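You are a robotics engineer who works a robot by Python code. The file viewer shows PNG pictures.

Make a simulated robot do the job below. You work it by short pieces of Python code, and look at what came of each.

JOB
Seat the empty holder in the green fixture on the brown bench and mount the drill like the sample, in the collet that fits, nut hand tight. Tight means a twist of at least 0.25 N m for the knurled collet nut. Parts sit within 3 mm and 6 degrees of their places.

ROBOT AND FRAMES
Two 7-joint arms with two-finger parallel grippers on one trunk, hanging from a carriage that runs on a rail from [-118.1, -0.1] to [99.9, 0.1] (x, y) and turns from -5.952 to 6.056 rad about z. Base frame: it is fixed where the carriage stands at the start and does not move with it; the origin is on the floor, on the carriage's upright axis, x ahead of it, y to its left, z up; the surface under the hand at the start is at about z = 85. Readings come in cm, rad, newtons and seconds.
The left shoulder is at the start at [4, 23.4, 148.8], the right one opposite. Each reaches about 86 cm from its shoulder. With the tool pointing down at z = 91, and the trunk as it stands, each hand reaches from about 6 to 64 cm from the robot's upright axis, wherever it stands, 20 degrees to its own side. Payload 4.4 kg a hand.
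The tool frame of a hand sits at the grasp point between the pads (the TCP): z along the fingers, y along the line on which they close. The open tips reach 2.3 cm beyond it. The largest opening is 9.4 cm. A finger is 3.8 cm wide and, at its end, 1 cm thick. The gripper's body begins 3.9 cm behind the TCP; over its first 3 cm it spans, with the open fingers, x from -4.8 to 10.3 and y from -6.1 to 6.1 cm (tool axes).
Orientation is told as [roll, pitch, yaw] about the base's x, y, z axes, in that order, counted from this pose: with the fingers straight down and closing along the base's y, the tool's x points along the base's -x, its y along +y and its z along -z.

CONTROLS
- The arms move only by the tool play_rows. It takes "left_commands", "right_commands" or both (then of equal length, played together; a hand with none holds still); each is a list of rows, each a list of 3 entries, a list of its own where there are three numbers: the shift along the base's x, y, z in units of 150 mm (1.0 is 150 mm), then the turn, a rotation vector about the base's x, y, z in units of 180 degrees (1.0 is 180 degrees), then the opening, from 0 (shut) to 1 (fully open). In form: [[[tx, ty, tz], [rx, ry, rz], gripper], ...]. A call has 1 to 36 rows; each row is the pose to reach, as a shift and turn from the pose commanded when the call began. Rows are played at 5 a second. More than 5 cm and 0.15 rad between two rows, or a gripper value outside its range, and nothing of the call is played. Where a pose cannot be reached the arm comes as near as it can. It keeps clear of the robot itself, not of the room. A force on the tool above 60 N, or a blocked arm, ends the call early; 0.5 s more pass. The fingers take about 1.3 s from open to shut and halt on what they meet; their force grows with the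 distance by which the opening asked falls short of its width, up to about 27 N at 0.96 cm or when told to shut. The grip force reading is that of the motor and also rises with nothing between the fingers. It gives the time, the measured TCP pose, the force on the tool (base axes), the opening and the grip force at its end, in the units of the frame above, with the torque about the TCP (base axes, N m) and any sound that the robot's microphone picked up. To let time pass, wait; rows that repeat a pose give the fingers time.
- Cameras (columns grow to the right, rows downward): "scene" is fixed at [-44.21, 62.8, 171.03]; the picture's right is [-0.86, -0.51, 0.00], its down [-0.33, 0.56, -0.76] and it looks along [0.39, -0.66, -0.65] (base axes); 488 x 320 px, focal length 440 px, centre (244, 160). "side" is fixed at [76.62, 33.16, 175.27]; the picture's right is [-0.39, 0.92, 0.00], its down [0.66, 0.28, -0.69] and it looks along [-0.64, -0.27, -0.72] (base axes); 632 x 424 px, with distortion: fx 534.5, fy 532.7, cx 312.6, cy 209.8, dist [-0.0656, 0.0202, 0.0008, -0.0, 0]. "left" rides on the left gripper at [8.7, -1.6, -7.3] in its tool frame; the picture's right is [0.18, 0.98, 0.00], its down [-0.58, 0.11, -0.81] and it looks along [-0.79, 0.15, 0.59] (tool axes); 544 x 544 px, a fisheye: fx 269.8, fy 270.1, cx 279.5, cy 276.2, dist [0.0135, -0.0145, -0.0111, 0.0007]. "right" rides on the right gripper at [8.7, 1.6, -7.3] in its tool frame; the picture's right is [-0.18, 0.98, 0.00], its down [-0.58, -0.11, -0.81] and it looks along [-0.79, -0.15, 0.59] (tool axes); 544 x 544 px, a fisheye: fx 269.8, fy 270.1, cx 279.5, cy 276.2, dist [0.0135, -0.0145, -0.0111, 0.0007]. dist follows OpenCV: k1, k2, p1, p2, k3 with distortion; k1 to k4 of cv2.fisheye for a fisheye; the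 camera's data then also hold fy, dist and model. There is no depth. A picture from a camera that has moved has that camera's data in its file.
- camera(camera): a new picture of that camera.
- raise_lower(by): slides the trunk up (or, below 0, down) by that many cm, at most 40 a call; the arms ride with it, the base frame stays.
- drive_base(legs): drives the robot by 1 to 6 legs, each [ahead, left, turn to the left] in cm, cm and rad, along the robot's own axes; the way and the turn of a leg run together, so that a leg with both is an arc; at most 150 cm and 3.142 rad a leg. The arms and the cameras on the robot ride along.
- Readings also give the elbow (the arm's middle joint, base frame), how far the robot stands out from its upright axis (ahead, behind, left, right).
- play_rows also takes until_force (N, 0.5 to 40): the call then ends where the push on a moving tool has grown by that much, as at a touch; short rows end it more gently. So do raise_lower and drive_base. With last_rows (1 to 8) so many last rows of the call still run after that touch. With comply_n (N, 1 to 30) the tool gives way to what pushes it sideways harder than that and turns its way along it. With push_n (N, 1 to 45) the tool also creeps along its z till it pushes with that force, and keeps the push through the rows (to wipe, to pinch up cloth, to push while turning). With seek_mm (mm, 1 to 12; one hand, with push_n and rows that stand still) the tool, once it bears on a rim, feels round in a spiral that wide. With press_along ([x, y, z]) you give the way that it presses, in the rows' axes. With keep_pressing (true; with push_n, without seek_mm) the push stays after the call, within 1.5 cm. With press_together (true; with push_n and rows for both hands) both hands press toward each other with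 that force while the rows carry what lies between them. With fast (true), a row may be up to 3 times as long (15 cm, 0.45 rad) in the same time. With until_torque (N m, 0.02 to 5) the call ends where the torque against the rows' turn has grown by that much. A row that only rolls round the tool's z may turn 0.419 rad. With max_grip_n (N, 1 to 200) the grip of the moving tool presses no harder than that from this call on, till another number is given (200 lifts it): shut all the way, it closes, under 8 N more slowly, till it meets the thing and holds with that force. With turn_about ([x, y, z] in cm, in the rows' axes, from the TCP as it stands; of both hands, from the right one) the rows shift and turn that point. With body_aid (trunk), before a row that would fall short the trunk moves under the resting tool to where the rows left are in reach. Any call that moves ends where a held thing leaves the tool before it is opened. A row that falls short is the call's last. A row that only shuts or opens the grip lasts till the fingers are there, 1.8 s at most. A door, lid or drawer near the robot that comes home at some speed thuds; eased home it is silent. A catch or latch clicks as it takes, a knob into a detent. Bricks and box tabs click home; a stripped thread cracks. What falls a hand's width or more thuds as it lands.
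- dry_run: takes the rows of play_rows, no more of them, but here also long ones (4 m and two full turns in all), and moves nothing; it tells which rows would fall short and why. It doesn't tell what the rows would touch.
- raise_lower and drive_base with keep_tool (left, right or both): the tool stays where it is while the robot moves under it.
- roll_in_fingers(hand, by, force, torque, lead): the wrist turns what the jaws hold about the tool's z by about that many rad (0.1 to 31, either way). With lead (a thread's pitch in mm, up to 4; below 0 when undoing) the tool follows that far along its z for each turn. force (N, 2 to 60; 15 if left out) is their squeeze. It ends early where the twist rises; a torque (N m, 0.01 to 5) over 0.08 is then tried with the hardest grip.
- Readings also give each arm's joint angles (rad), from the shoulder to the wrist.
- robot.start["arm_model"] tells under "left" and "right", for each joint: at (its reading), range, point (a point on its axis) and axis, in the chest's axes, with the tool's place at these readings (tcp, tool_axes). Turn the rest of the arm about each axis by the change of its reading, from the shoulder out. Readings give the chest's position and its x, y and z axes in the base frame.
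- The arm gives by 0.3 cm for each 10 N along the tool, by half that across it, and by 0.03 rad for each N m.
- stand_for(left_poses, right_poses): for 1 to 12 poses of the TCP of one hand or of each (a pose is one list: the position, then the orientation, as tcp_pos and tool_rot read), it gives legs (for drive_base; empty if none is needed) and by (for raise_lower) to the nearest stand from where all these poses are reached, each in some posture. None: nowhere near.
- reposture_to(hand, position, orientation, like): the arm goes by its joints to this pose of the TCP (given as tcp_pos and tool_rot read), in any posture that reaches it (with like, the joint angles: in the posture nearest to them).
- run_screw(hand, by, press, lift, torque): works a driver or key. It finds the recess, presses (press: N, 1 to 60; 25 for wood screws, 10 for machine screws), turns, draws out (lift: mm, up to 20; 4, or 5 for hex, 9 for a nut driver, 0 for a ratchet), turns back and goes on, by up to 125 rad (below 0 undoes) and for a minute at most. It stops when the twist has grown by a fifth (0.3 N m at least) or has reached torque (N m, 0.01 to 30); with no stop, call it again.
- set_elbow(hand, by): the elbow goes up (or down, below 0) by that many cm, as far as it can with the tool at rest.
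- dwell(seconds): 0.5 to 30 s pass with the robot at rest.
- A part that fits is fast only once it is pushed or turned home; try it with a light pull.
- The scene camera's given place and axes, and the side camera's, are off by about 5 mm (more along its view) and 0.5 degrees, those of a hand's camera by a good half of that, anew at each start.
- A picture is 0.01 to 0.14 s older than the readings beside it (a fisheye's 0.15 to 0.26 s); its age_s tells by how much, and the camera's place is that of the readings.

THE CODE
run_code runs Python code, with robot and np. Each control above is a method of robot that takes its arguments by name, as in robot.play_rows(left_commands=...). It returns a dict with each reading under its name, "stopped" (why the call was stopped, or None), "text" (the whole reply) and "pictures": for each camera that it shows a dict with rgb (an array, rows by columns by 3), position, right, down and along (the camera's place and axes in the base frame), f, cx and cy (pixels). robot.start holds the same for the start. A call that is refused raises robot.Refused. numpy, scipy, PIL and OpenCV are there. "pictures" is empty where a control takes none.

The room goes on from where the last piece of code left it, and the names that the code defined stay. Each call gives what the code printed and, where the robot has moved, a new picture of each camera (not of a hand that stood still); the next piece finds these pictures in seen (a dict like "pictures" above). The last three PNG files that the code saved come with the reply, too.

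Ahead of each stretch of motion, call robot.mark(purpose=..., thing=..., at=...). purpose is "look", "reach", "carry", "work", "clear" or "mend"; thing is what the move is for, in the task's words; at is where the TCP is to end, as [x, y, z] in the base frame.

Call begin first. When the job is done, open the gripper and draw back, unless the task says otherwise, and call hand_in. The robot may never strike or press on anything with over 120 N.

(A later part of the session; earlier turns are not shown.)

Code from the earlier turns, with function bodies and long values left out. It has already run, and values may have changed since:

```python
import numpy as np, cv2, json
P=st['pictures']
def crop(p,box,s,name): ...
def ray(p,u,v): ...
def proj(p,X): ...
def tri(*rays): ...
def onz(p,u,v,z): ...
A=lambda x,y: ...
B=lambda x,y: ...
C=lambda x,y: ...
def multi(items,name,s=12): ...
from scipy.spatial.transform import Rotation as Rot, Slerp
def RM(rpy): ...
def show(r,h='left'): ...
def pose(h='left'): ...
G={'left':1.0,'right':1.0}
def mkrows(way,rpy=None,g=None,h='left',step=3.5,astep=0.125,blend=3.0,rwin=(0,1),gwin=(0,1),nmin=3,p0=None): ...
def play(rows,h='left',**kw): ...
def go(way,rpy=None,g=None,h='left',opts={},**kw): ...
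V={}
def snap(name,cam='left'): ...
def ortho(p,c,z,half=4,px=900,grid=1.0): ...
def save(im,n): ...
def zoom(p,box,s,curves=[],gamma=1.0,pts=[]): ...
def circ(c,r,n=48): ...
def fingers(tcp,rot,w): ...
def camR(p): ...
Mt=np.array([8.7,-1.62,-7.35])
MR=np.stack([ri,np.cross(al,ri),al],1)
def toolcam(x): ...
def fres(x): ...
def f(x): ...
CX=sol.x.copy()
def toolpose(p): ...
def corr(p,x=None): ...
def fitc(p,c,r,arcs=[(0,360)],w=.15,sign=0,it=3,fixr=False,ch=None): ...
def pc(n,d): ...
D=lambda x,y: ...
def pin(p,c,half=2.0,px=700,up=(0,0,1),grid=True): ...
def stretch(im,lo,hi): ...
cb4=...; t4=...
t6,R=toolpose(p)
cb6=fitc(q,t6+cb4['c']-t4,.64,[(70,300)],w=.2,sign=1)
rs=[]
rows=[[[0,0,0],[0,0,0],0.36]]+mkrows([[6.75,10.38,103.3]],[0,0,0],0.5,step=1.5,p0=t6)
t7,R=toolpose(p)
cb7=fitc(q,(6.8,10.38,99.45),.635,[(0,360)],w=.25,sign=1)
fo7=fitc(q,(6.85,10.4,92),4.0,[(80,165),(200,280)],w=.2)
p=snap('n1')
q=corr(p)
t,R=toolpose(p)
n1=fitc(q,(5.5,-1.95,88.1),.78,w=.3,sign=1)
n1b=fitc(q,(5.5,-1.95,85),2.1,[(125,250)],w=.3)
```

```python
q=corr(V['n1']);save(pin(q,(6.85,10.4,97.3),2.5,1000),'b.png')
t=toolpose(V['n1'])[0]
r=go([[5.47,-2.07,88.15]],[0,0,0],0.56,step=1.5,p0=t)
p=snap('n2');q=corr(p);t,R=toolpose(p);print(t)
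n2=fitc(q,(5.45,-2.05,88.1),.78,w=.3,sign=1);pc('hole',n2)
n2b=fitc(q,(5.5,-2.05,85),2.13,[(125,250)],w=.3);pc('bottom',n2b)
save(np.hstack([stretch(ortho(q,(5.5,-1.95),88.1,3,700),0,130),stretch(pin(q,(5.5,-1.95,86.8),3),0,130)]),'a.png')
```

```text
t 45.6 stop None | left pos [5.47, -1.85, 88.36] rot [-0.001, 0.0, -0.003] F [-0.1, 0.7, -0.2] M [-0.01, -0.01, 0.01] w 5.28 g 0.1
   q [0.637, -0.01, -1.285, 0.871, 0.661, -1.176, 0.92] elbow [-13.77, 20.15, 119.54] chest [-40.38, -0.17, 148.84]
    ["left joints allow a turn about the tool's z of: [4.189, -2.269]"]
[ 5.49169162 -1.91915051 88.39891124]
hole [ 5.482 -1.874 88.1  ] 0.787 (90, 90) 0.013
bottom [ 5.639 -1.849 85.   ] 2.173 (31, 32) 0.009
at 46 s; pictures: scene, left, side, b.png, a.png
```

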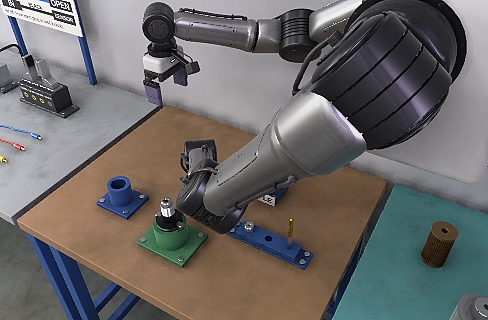

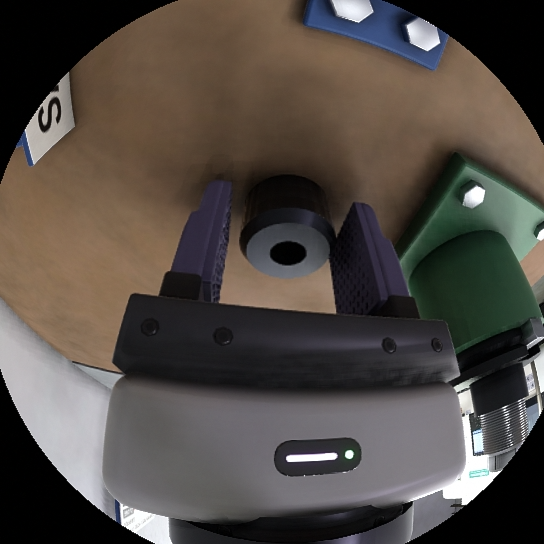

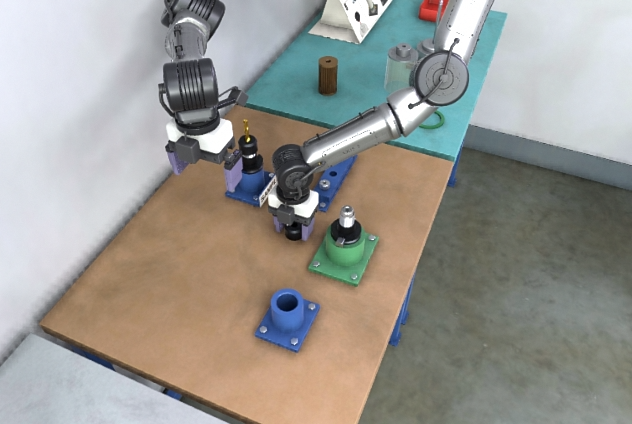

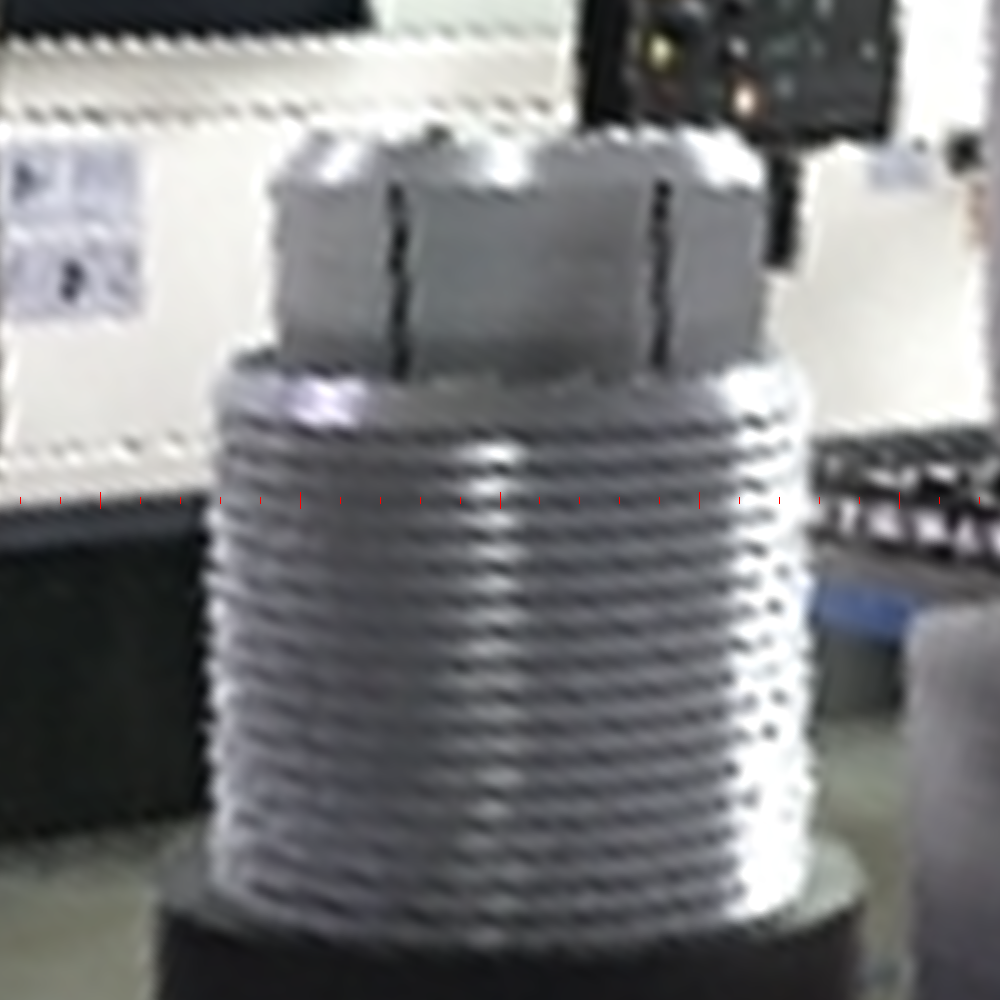

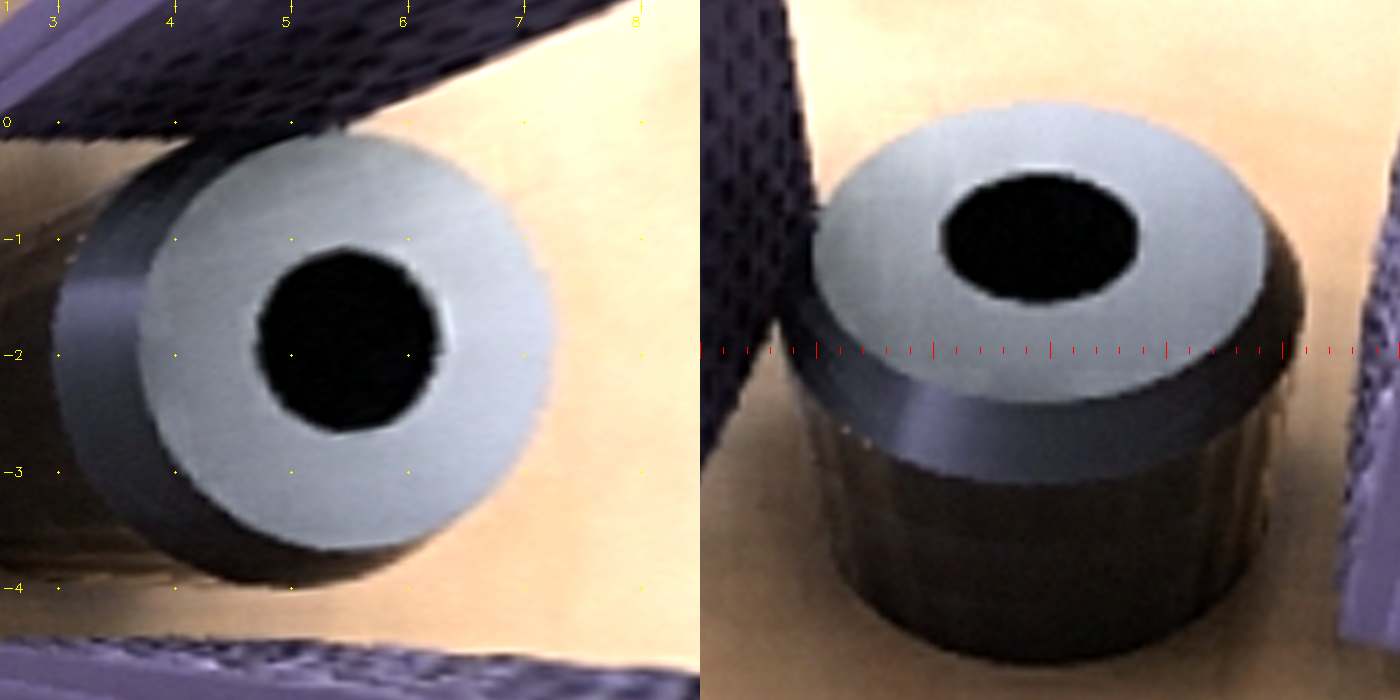

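```python
sh=[-0.04/15,0.03/15,-0.1/15]
r=play([[sh,[0,0,0],0.5],[sh,[0,0,0],0.0],[sh,[0,0,0],0.0]])
p=snap('n3');q=corr(p);t,R=toolpose(p);print(t)
if 3.9<r['left_width']<4.6:
    robot.mark(purpose='carry',thing='collet nut',at=[6.85,10.4,104.0])
    r=go([[5.5,-1.9,104.8],[6.85,10.4,104.2]],[0,0,0],0.0,step=3.0,blend=5,p0=t)
    p=snap('n4');q=corr(p);t4,R=toolpose(p);print(t4)
    n4=fitc(q,t4+[0,0,-.15],.78,w=.3,sign=1);pc('hole',n4)
    n4t=fitc(q,t4+[0,0,-.15],1.75,[(-50,50),(130,230)],w=.2);pc('top',n4t)
    n4b=fitc(q,t4+[0,0,-3.1],2.1,[(135,235)],w=.3);pc('bottom',n4b)
    fo=fitc(q,(6.85,10.4,92),4.0,[(95,165),(200,270)],w=.2);pc('fix outer',fo)
    save(np.hstack([ortho(q,(6.9,10.4),98.1,4,700),pin(q,(6.9,10.4,100.2),4.5)]),'a.png')
```

```text
t 47.4 stop None | left pos [5.48, -2.05, 88.17] rot [0.0, 0.0, 0.006] F [0.1, -0.6, -0.1] M [0.01, -0.02, 0.02] w 4.22 g 26.9
   q [0.634, -0.014, -1.283, 0.864, 0.658, -1.173, 0.927] elbow [-13.59, 20.22, 119.11] chest [-40.38, -0.17, 148.84]
    ["left joints allow a turn about the tool's z of: [4.189, -2.269]"]
[ 5.40355898 -1.99461379 88.13420465]
t 50.5 stop None | left pos [6.93, 10.39, 104.23] rot [-0.001, -0.004, -0.003] F [0.2, -0.2, -1.7] M [-0.04, 0.01, -0.01] w 4.22 g 26.8
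   q [0.724, 0.435, -1.182, 1.597, 0.82, -1.548, 1.005] elbow [-12.33, 36.57, 123.22] chest [-40.39, -0.17, 148.82]
    ["left joints allow a turn about the tool's z of: [4.363, -2.793]"]
[  6.91699031  10.33577481 104.31317346]
hole [  7.013  10.33  104.163] 0.786 (90, 90) 0.013
top [  7.009  10.327 104.163] 1.797 (45, 50) 0.014
bottom [  7.015  10.326 101.213] 2.111 (24, 25) 0.013
fix outer [ 7.044 10.419 92.   ] 4.001 (27, 36) 0.019
at 50 s; pictures: scene, left, side, a.png
```

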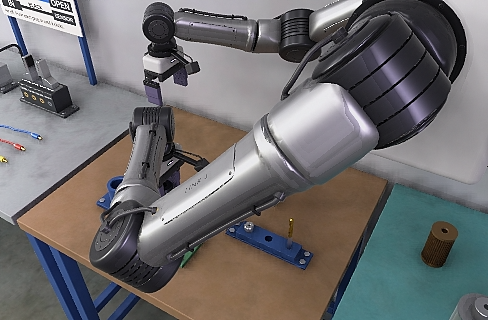

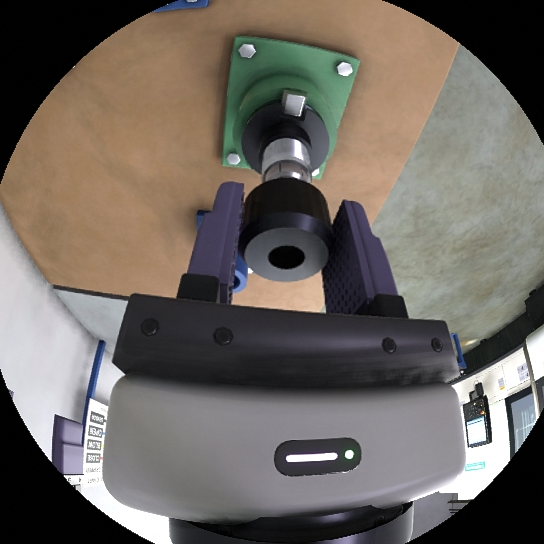

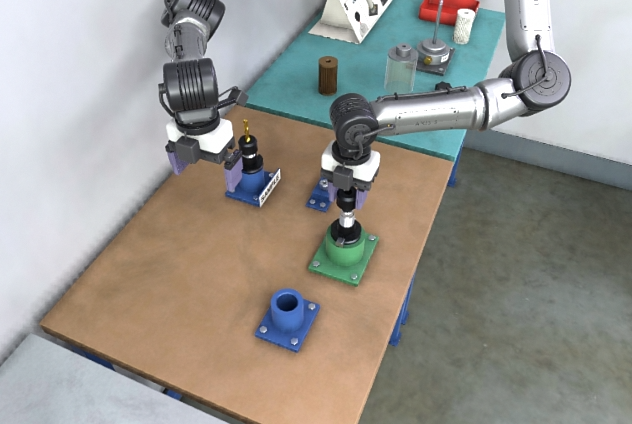

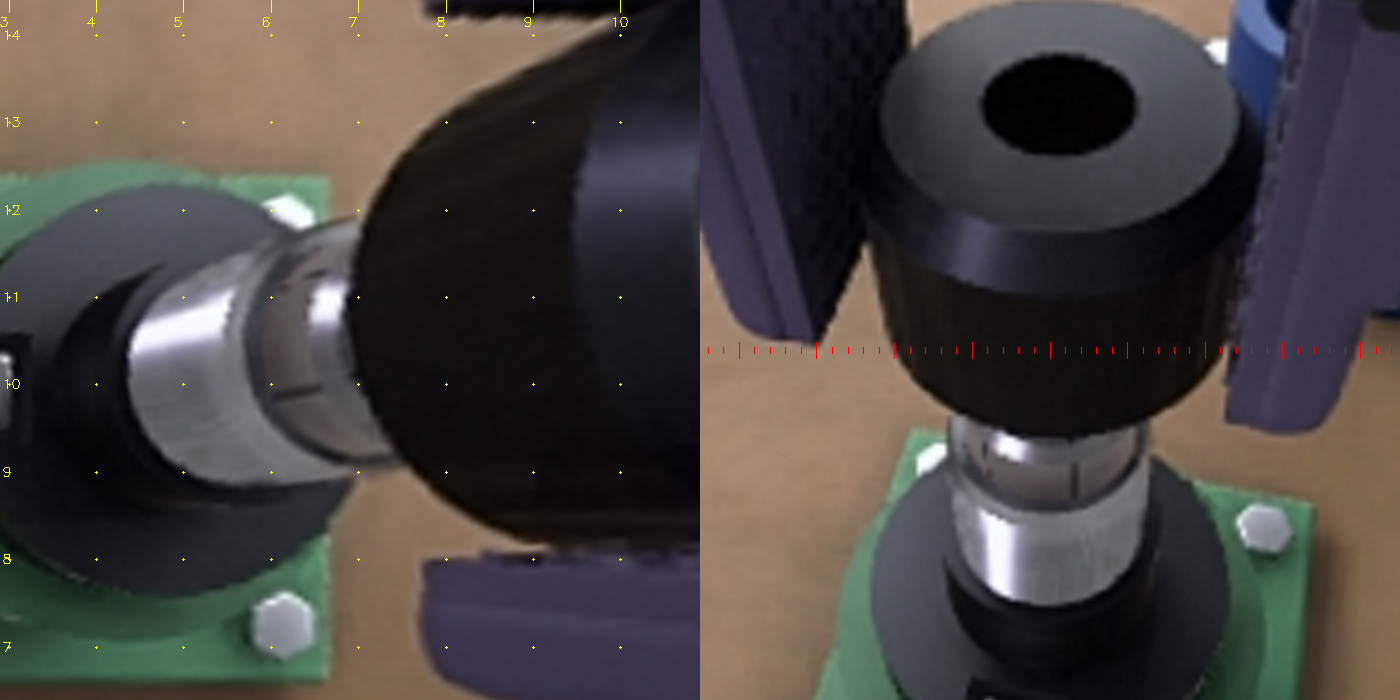

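```python
robot.mark(purpose='carry',thing='collet nut',at=[6.92,10.42,100.8])
rows=[[[0.0,0.07/15,-z/15],[0,0,0],0.0] for z in [.4,.9,1.4,1.9,2.3,2.6,2.85,3.05,3.25,3.45,3.65,3.85,4.05,4.25,4.45]]
r=play(rows,until_force=6)
p=snap('n5');q=corr(p);t5,R=toolpose(p);print(t5)
n5b=fitc(q,t5+[0,0,-3.1],2.1,[(135,235)],w=.3);pc('bottom',n5b)
fo=fitc(q,(6.85,10.4,92),4.0,[(95,165),(200,270)],w=.2);pc('fix outer',fo)
save(stretch(pin(q,(6.9,10.4,98.5),4.0,900),0,200),'a.png')
```

```text
t 53.2 stop stopped in row 11 (left hand): the force on the tool changed by as much as was asked; the commanded pose now lies on the row's line, as far along as the tool got | left pos [6.72, 10.55, 101.12] rot [-0.001, -0.004, -0.002] F [0.5, -0.8, -1.7] M [0.05, -0.01, 0.03] w 4.22 g 27.0
   q [0.695, 0.415, -1.194, 1.524, 0.789, -1.484, 0.976] elbow [-13.4, 35.84, 122.18] chest [-40.39, -0.18, 148.82]
    ["left joints allow a turn about the tool's z of: [4.363, -2.793]", "stopped in row 11 (left hand): the force on the tool changed by as much as was asked; the commanded pose now lies on the row's line, as far along as the tool got"]
[  6.77701088  10.47374761 101.18803825]
bottom [ 6.95  10.47  98.088] 2.179 (25, 25) 0.01
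fix outer [ 6.834 10.413 92.   ] 3.985 (31, 36) 0.014
at 53 s; pictures: scene, left, side, a.png
```

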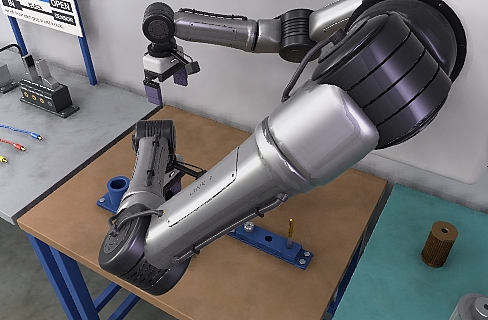

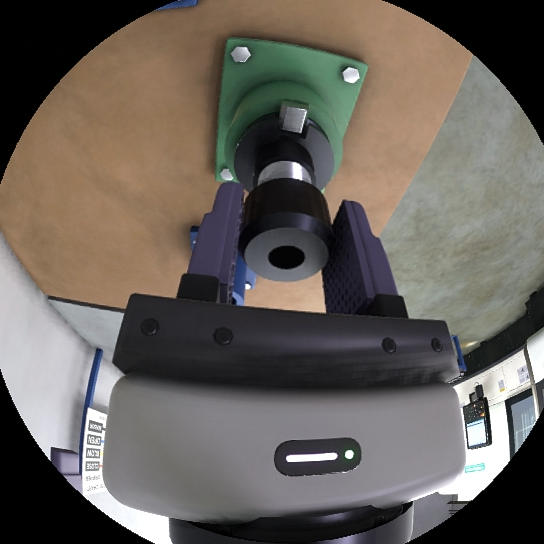

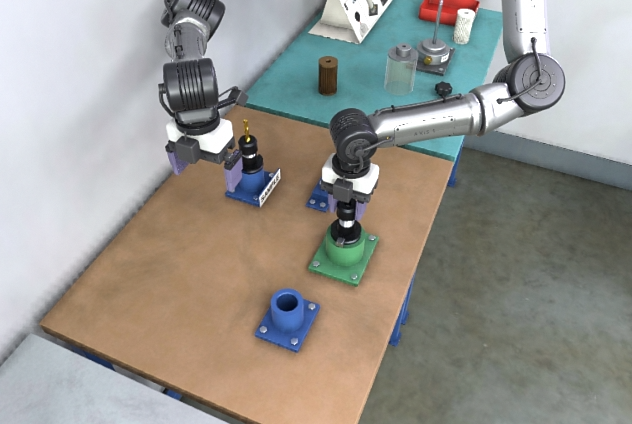

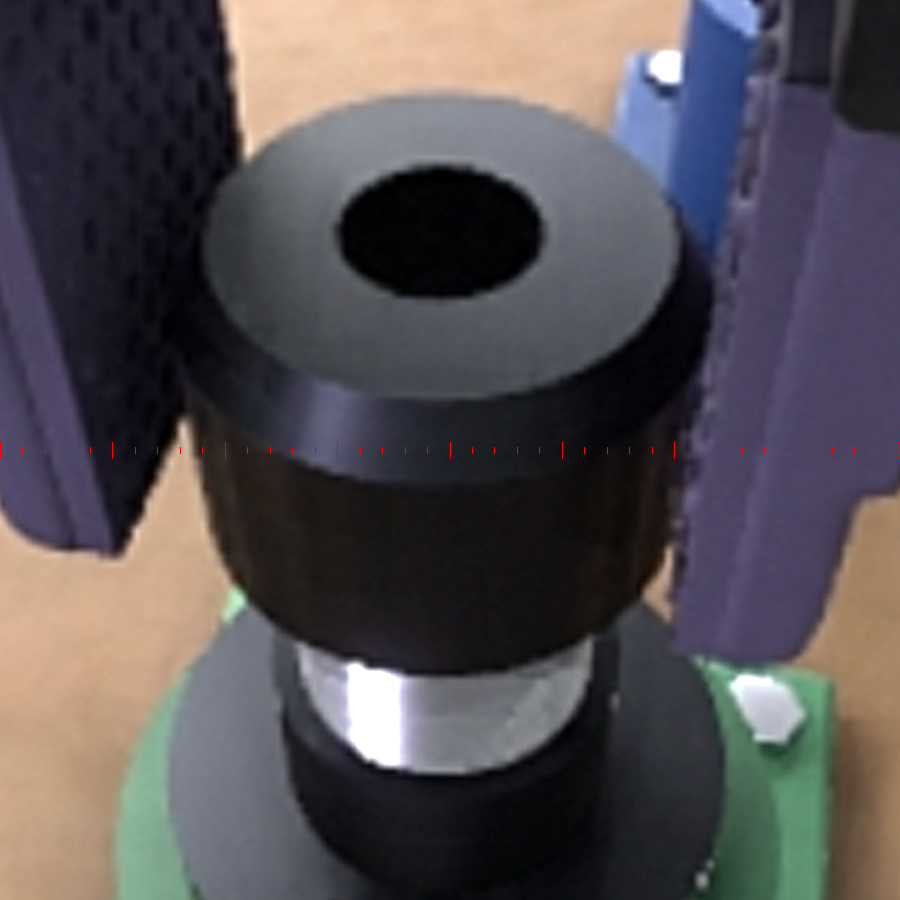

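```python
robot.mark(purpose='work',thing='collet nut',at=[6.8,10.45,100.9])
rows=[[[0,0,0],[0,0,-a/np.pi],0.0] for a in np.r_[0,0,np.arange(.2,4.01,.2)]]
r=play(rows,push_n=6,until_torque=0.2)
p=snap('n6');q=corr(p);t6,R=toolpose(p);print(t6)
save(stretch(pin(q,(6.9,10.4,98.5),4.0,900),0,200),'a.png')
```

```text
t 58.0 stop None | left pos [7.11, 10.45, 100.23] rot [0.002, 0.001, 2.277] F [1.6, -3.6, 3.8] M [0.08, 0.04, 0.05] w 4.22 g 26.7
   q [1.11, 0.424, -1.847, 1.491, 1.145, -1.101, -2.782] elbow [-5.67, 36.49, 132.19] chest [-40.35, -0.2, 148.81]
    ["left joints allow a turn about the tool's z of: [0.175, -6.283]"]
[  7.06227821  10.2909969  100.33534875]
at 58 s; pictures: scene, left, side, a.png
```

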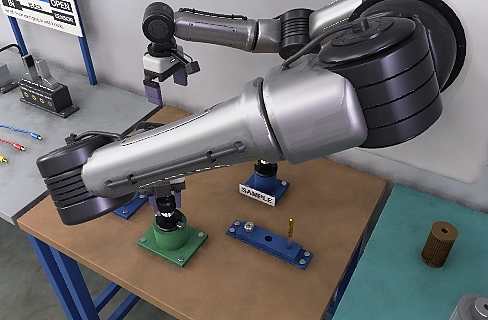

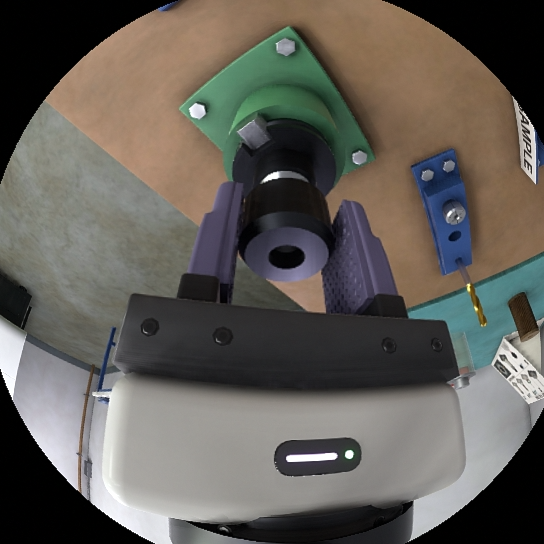

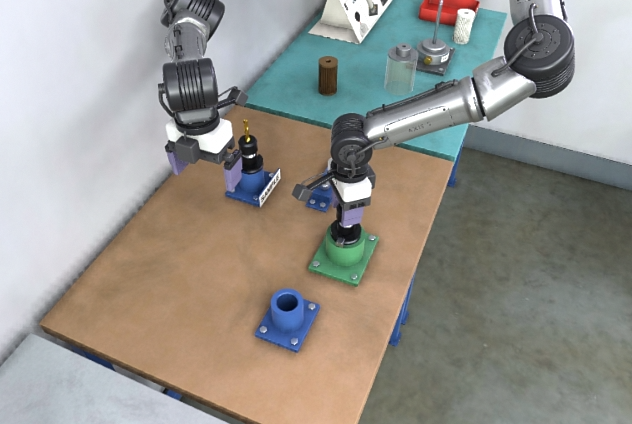

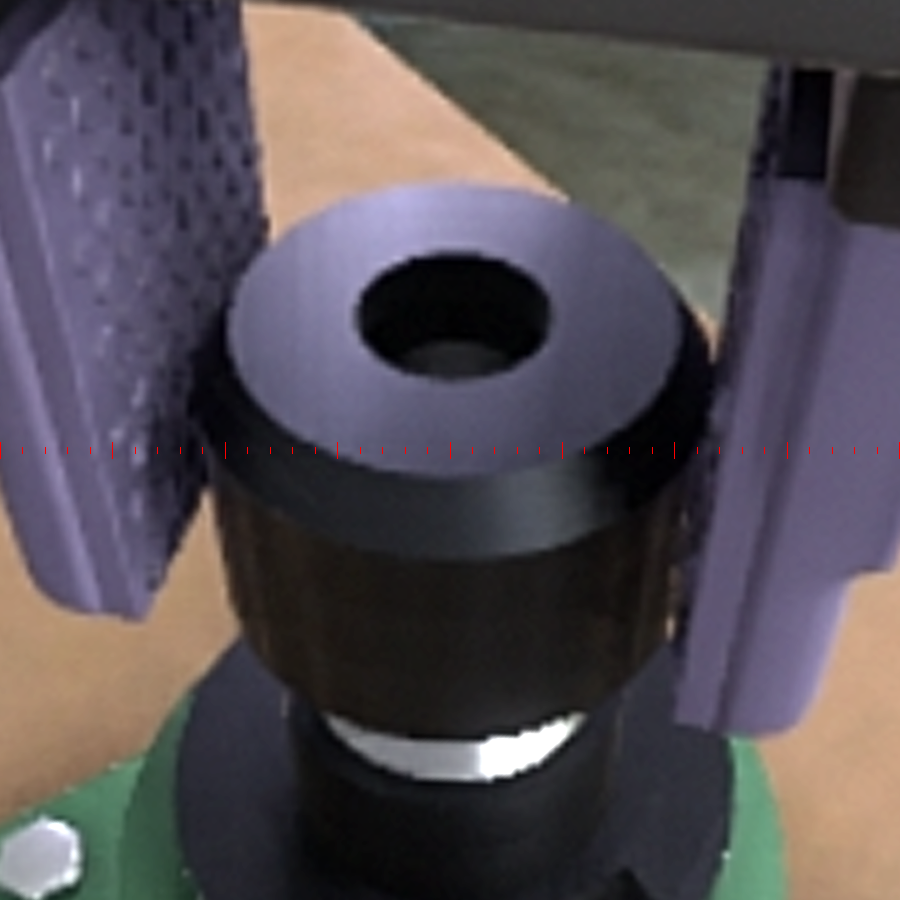

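```python
q=corr(V['n6']);t6,R=toolpose(V['n6'])
fo=fitc(q,(6.9,10.35,92),4.0,[(235,300),(320,390)],w=.3);pc('fix outer',fo)
h=fitc(q,t6+[0,0,-.15],.78,w=.3,sign=1);pc('hole',h)
nk=fitc(q,(6.9,10.35,95.55),1.5,[(270,350)],w=.3,fixr=True,sign=-1);pc('thread foot',nk)
sd=robot.camera(camera='side')['pictures']['side'];sc=robot.camera(camera='scene')['pictures']['scene']
save(np.hstack([pin(sd,(-4.25,-16.9,99.5),7.5,700),pin(sd,(6.68,11.05,99.5),7.5,700)]),'a.png')
save(np.hstack([pin(P['scene'],(-4.25,-16.9,99.5),7.5,700),pin(sc,(6.68,11.05,99.5),7.5,700)]),'b.png')
save(ortho(q,(6.9,10.4),92,6,800),'c.png')
```

```text
fix outer [ 6.957 10.375 92.   ] 3.971 (28, 35) 0.012
hole [  7.014  10.355 100.185] 0.784 (90, 90) 0.012
thread foot [ 6.98  10.393 95.55 ] 1.5 (20, 20) 0.011
at 58 s; pictures: a.png, b.png, c.png
```

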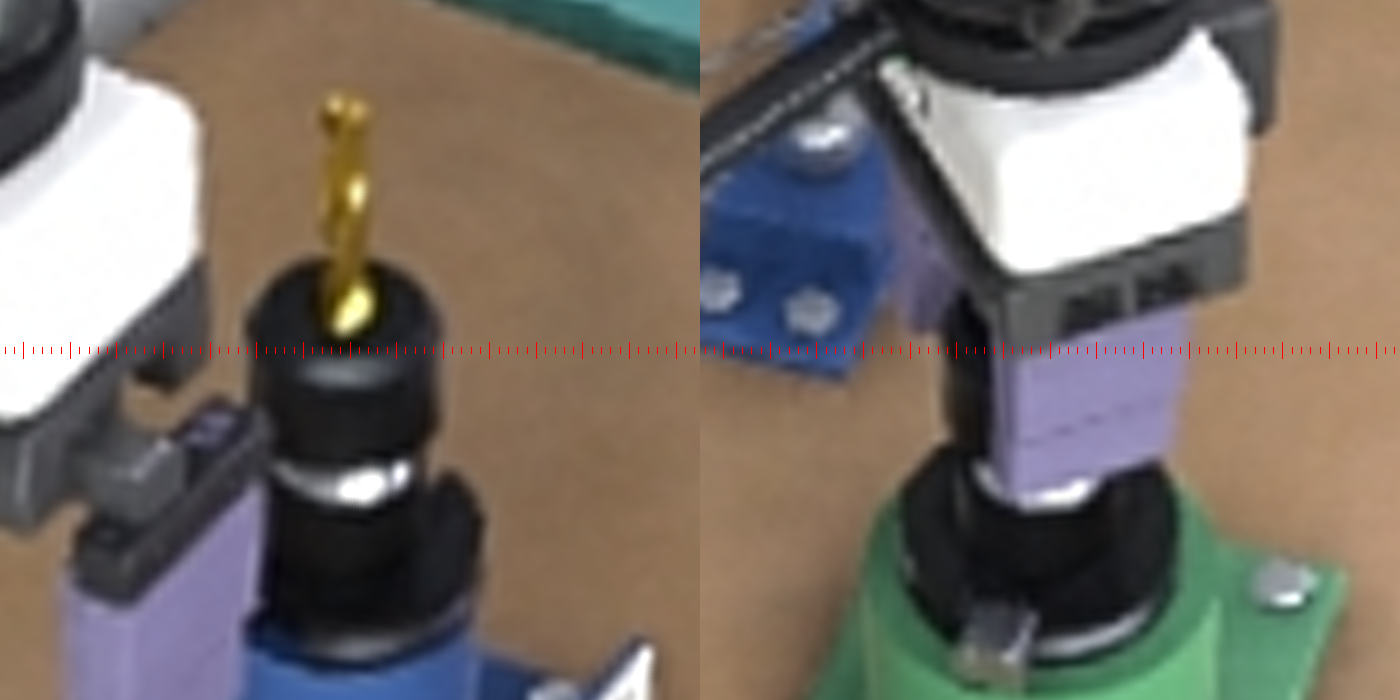

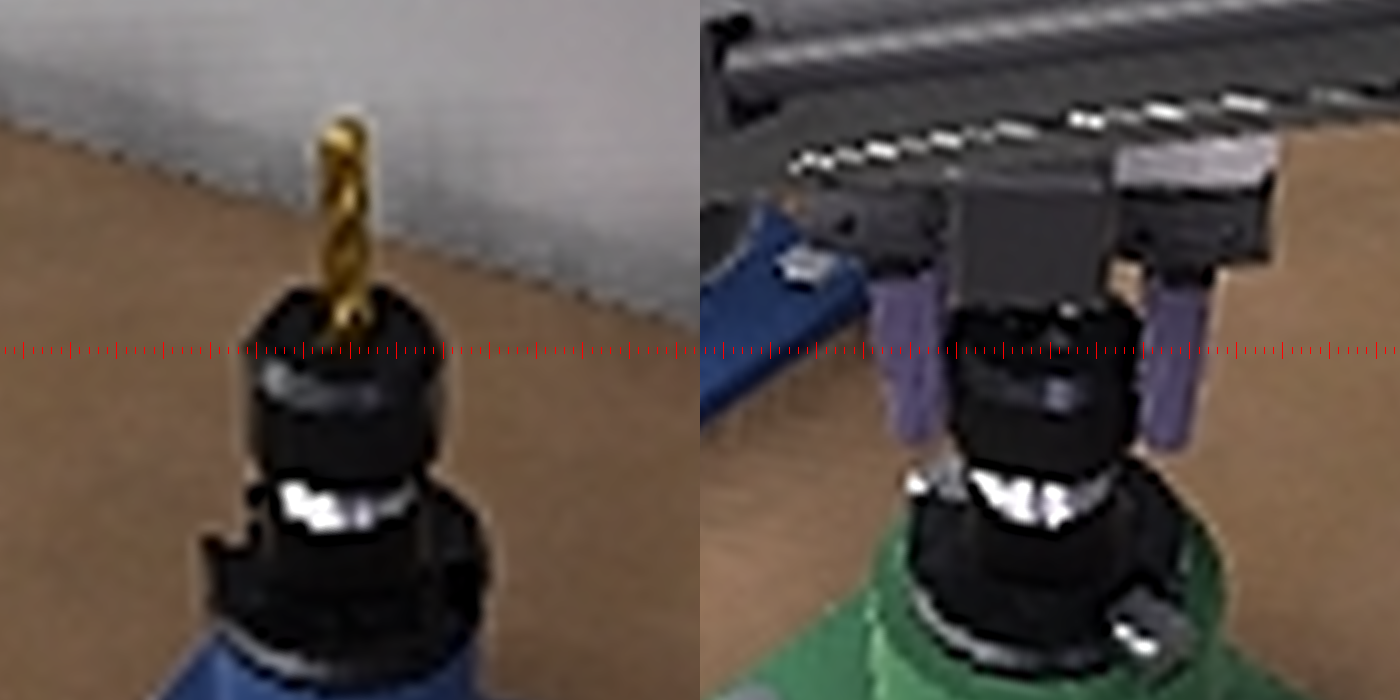

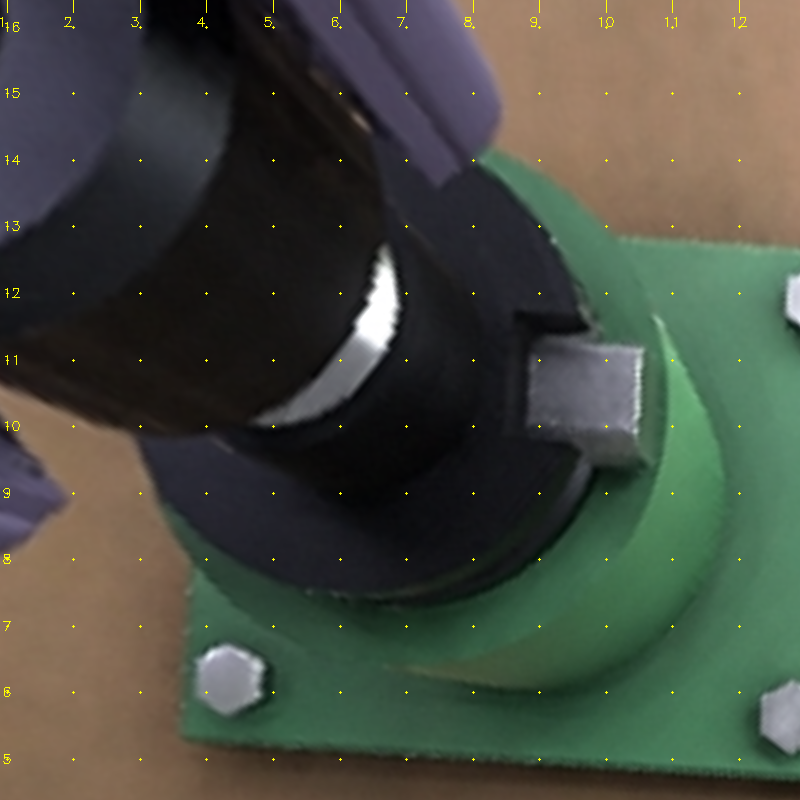

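```python
def fake(t,rot):
    R=RM(rot);Rc=R@MR@Rot.from_rotvec(CX[3:6]).as_matrix();q=dict(V['n6']);q.update(position=np.array(t)+R@(Mt+CX[:3]),right=Rc[:,0],down=Rc[:,1],along=Rc[:,2]);return q
for a in list(range(170,221,10))+list(range(270,331,10)):
    uv=proj(fake(t6,[0,0,np.radians(a)]),[[-4.2,-17.3,z] for z in(92,99.8,105.6)]);print(a,uv.round(0).tolist(),np.hypot(uv[:,0]-279.5,uv[:,1]-276.2).round(0))
```

```text
170 [[503.0, 271.0], [525.0, 326.0], [538.0, 372.0]] [223. 251. 276.]
180 [[473.0, 292.0], [491.0, 346.0], [502.0, 390.0]] [194. 223. 250.]
190 [[441.0, 309.0], [455.0, 362.0], [464.0, 405.0]] [165. 196. 225.]
200 [[408.0, 322.0], [419.0, 374.0], [426.0, 416.0]] [136. 170. 202.]
210 [[374.0, 332.0], [382.0, 383.0], [387.0, 424.0]] [110. 148. 183.]
220 [[341.0, 338.0], [346.0, 389.0], [349.0, 429.0]] [ 87. 131. 168.]
270 [[171.0, 327.0], [161.0, 379.0], [155.0, 420.0]] [120. 157. 190.]
280 [[137.0, 315.0], [124.0, 368.0], [117.0, 411.0]] [147. 180. 211.]
290 [[105.0, 300.0], [88.0, 354.0], [78.0, 398.0]] [176. 207. 235.]
300 [[73.0, 281.0], [53.0, 336.0], [41.0, 382.0]] [206. 235. 261.]
310 [[44.0, 257.0], [19.0, 314.0], [5.0, 361.0]] [236. 263. 287.]
320 [[19.0, 229.0], [-11.0, 287.0], [-27.0, 336.0]] [265. 291. 312.]
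330 [[-2.0, 197.0], [-35.0, 255.0], [-51.0, 306.0]] [292. 315. 332.]
at 58 s; pictures: none, as the robot has not moved
```

```python
def rollrows(total,g,step=.38,dz=0.0,shift=(0,0)):
    n=max(2,int(np.ceil(abs(total)/step/0.85)));t=np.arange(1,n+1)/n;a=.15;v=1/(1-a)
    s=np.where(t<a,v*t*t/(2*a),np.where(t>1-a,1-v*(1-t)**2/(2*a),v*(t-a/2)))
    return [[[shift[0]*k/15,shift[1]*k/15,dz*k/15],[0,0,total*k/np.pi],g] for k in s]
robot.mark(purpose='work',thing='collet nut',at=[6.9,10.4,100.3])
r=play([[[0,0,0],[0,0,0],0.56]]+rollrows(np.radians(177)-2.277,0.56,step=.25)+[[[0,0,0],[0,0,(np.radians(177)-2.277)/np.pi],0.56]])
p=snap('n7');q=corr(p);t7,R=toolpose(p);print(t7)
h=fitc(q,(6.95,10.4,100.15),.78,w=.3,sign=1);pc('hole',h)
fo=fitc(q,(6.9,10.35,92),4.0,[(-75,-20),(20,75)],w=.3);pc('fix outer',fo)
save(pin(q,(-4.2,-17.3,99.5),8,1100),'a.png')
save(stretch(pin(q,(6.9,10.4,98.5),4.0,900),0,200),'b.png')
```

```text
t 60.7 stop None | left pos [6.8, 10.53, 100.13] rot [0.003, 0.002, 3.091] F [0.1, -0.1, 0.7] M [-0.01, 0.02, -0.02] w 5.25 g 0.1
   q [1.018, 0.443, -1.71, 1.494, 1.068, -1.18, -2.014] elbow [-6.93, 36.97, 129.92] chest [-40.38, -0.18, 148.82]
    ["left joints allow a turn about the tool's z of: [1.047, -5.934]"]
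[  6.86813168  10.50626657 100.15388876]
hole [  6.911  10.4   100.15 ] 0.798 (71, 90) 0.022
fix outer [ 6.962 10.426 92.   ] 4.005 (23, 28) 0.011
at 61 s; pictures: scene, left, side, a.png, b.png
```

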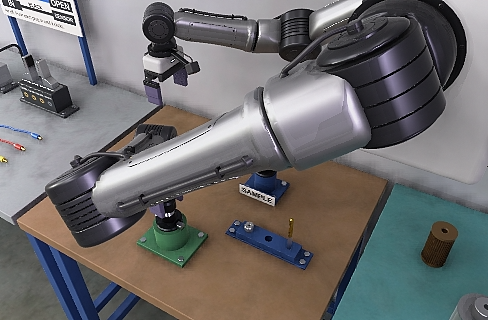

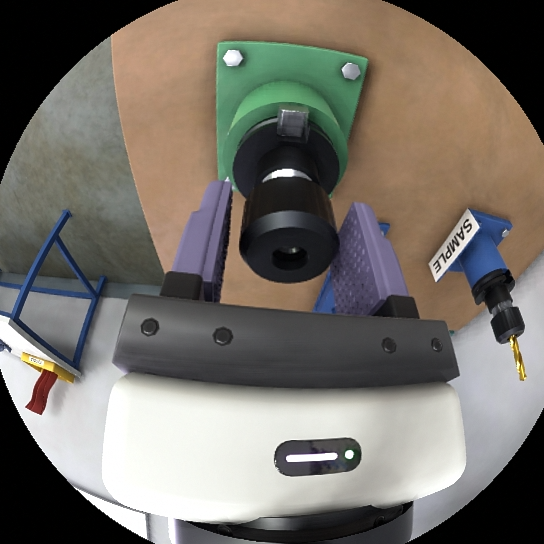

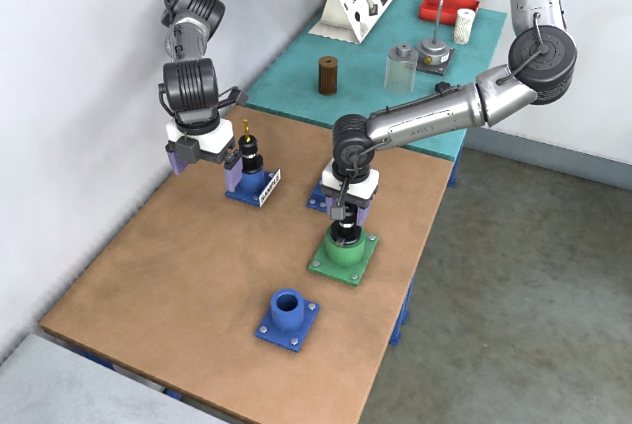

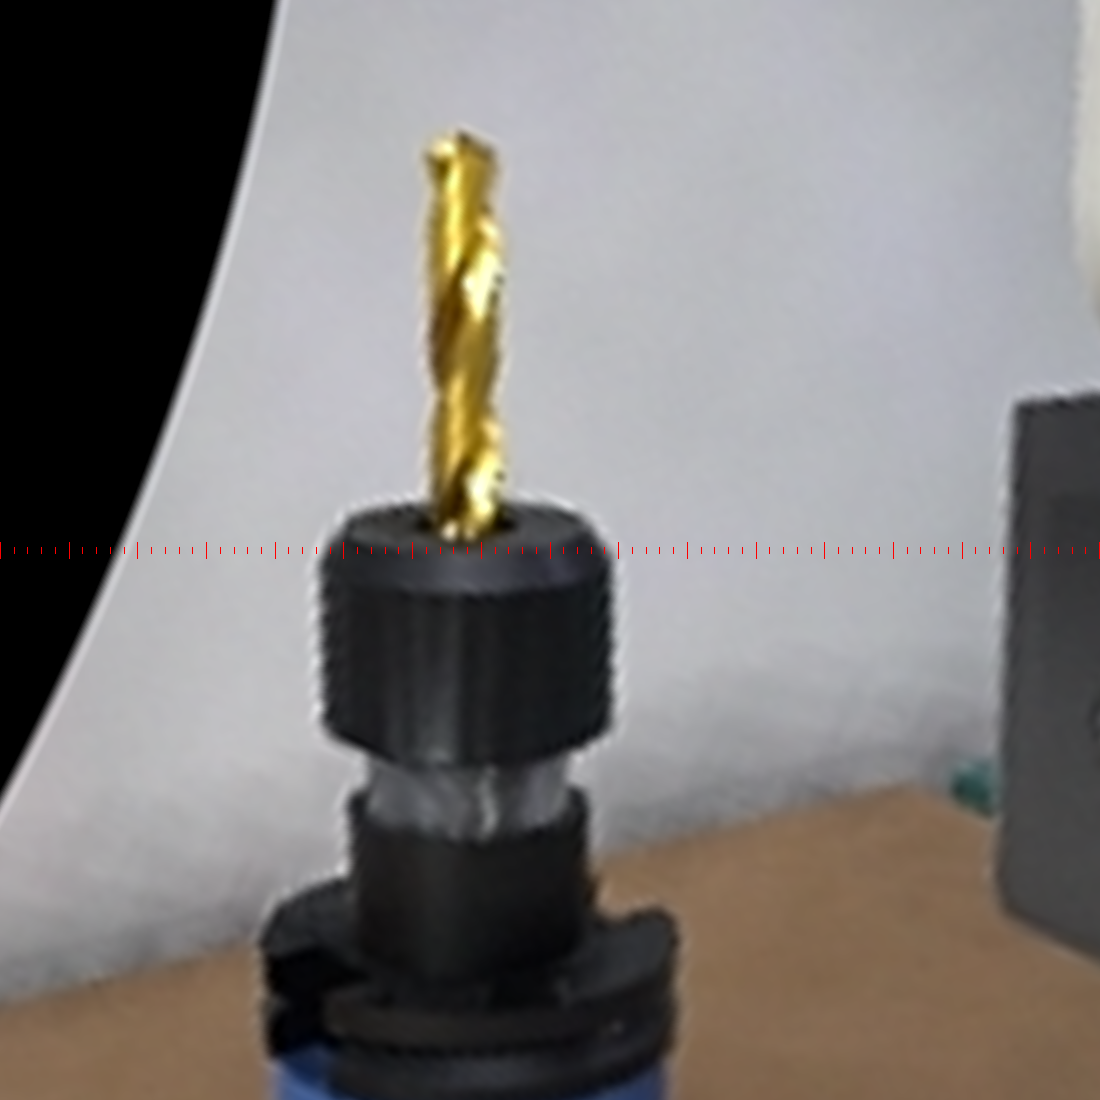

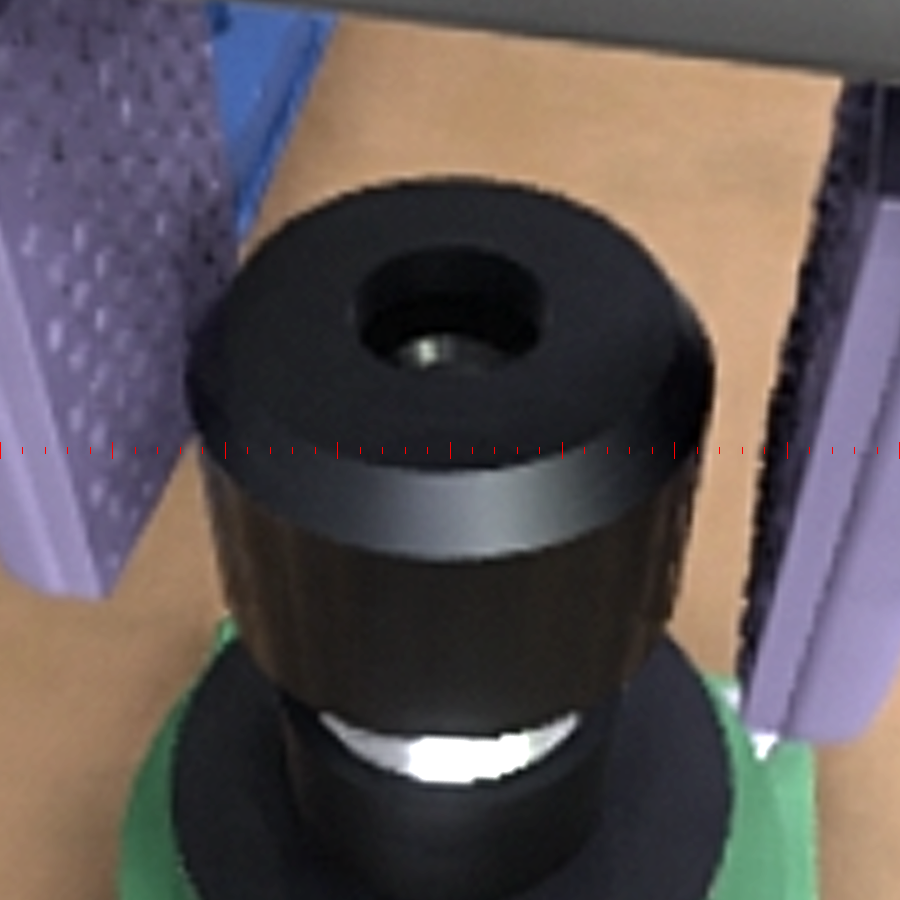

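```python
save(ortho(corr(V['n7']),(8.9,10.4),86,8,800),'c.png')
r=play(rollrows(4.7,0.56,step=.40,shift=(0.04,-0.06)))
r=play([[[0,0,0],[0,0,0],0.0],[[0,0,0],[0,0,0],0.0]])
p=snap('n8');q=corr(p);t8,R=toolpose(p);print(t8)
h=fitc(q,(6.95,10.4,100.15),.78,w=.3,sign=1);pc('hole',h)
rows=rollrows(-5.4,0.0,step=.25)
r=play(rows,push_n=3,until_torque=0.1)
p=snap('n9');q=corr(p);t9,R=toolpose(p);print(t9)
save(stretch(pin(q,(6.9,10.4,98.5),4.0,900),0,200),'b.png')
```

```text
t 63.9 stop None | left pos [6.97, 10.38, 99.88] rot [0.004, -0.002, 1.515] F [-0.3, 0.3, 0.2] M [0.0, 0.0, -0.01] w 5.25 g 0.0
   q [0.435, 0.237, -0.756, 1.484, 0.463, -1.655, 2.21] elbow [-18.98, 30.29, 116.44] chest [-40.39, -0.17, 148.8]
    ["left joints allow a turn about the tool's z of: [5.76, -1.222]"]
t 65.1 stop None | left pos [6.93, 10.42, 99.99] rot [0.002, -0.002, 1.51] F [2.7, 0.5, 0.7] M [-0.02, 0.05, 0.07] w 4.18 g 26.9
   q [0.435, 0.239, -0.757, 1.485, 0.463, -1.656, 2.206] elbow [-18.98, 30.29, 116.44] chest [-40.36, -0.16, 148.8]
    ["left joints allow a turn about the tool's z of: [5.76, -1.222]"]
[ 6.8995479  10.36223012 99.98794165]
hole [  6.908  10.3   100.15 ] 0.781 (90, 90) 0.013
t 70.6 stop None | left pos [7.1, 10.51, 99.81] rot [0.004, -0.002, 2.391] F [2.4, 0.6, 2.4] M [0.0, 0.04, 0.03] w 4.18 g 26.8
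   q [1.054, 0.429, -1.772, 1.48, 1.105, -1.145, -2.698] elbow [-5.75, 36.46, 130.56] chest [-40.35, -0.16, 148.8]
    ["left joints allow a turn about the tool's z of: [0.349, -6.283]"]
[ 7.00817733 10.42631092 99.85133662]
at 71 s; pictures: scene, left, side, c.png, b.png
```

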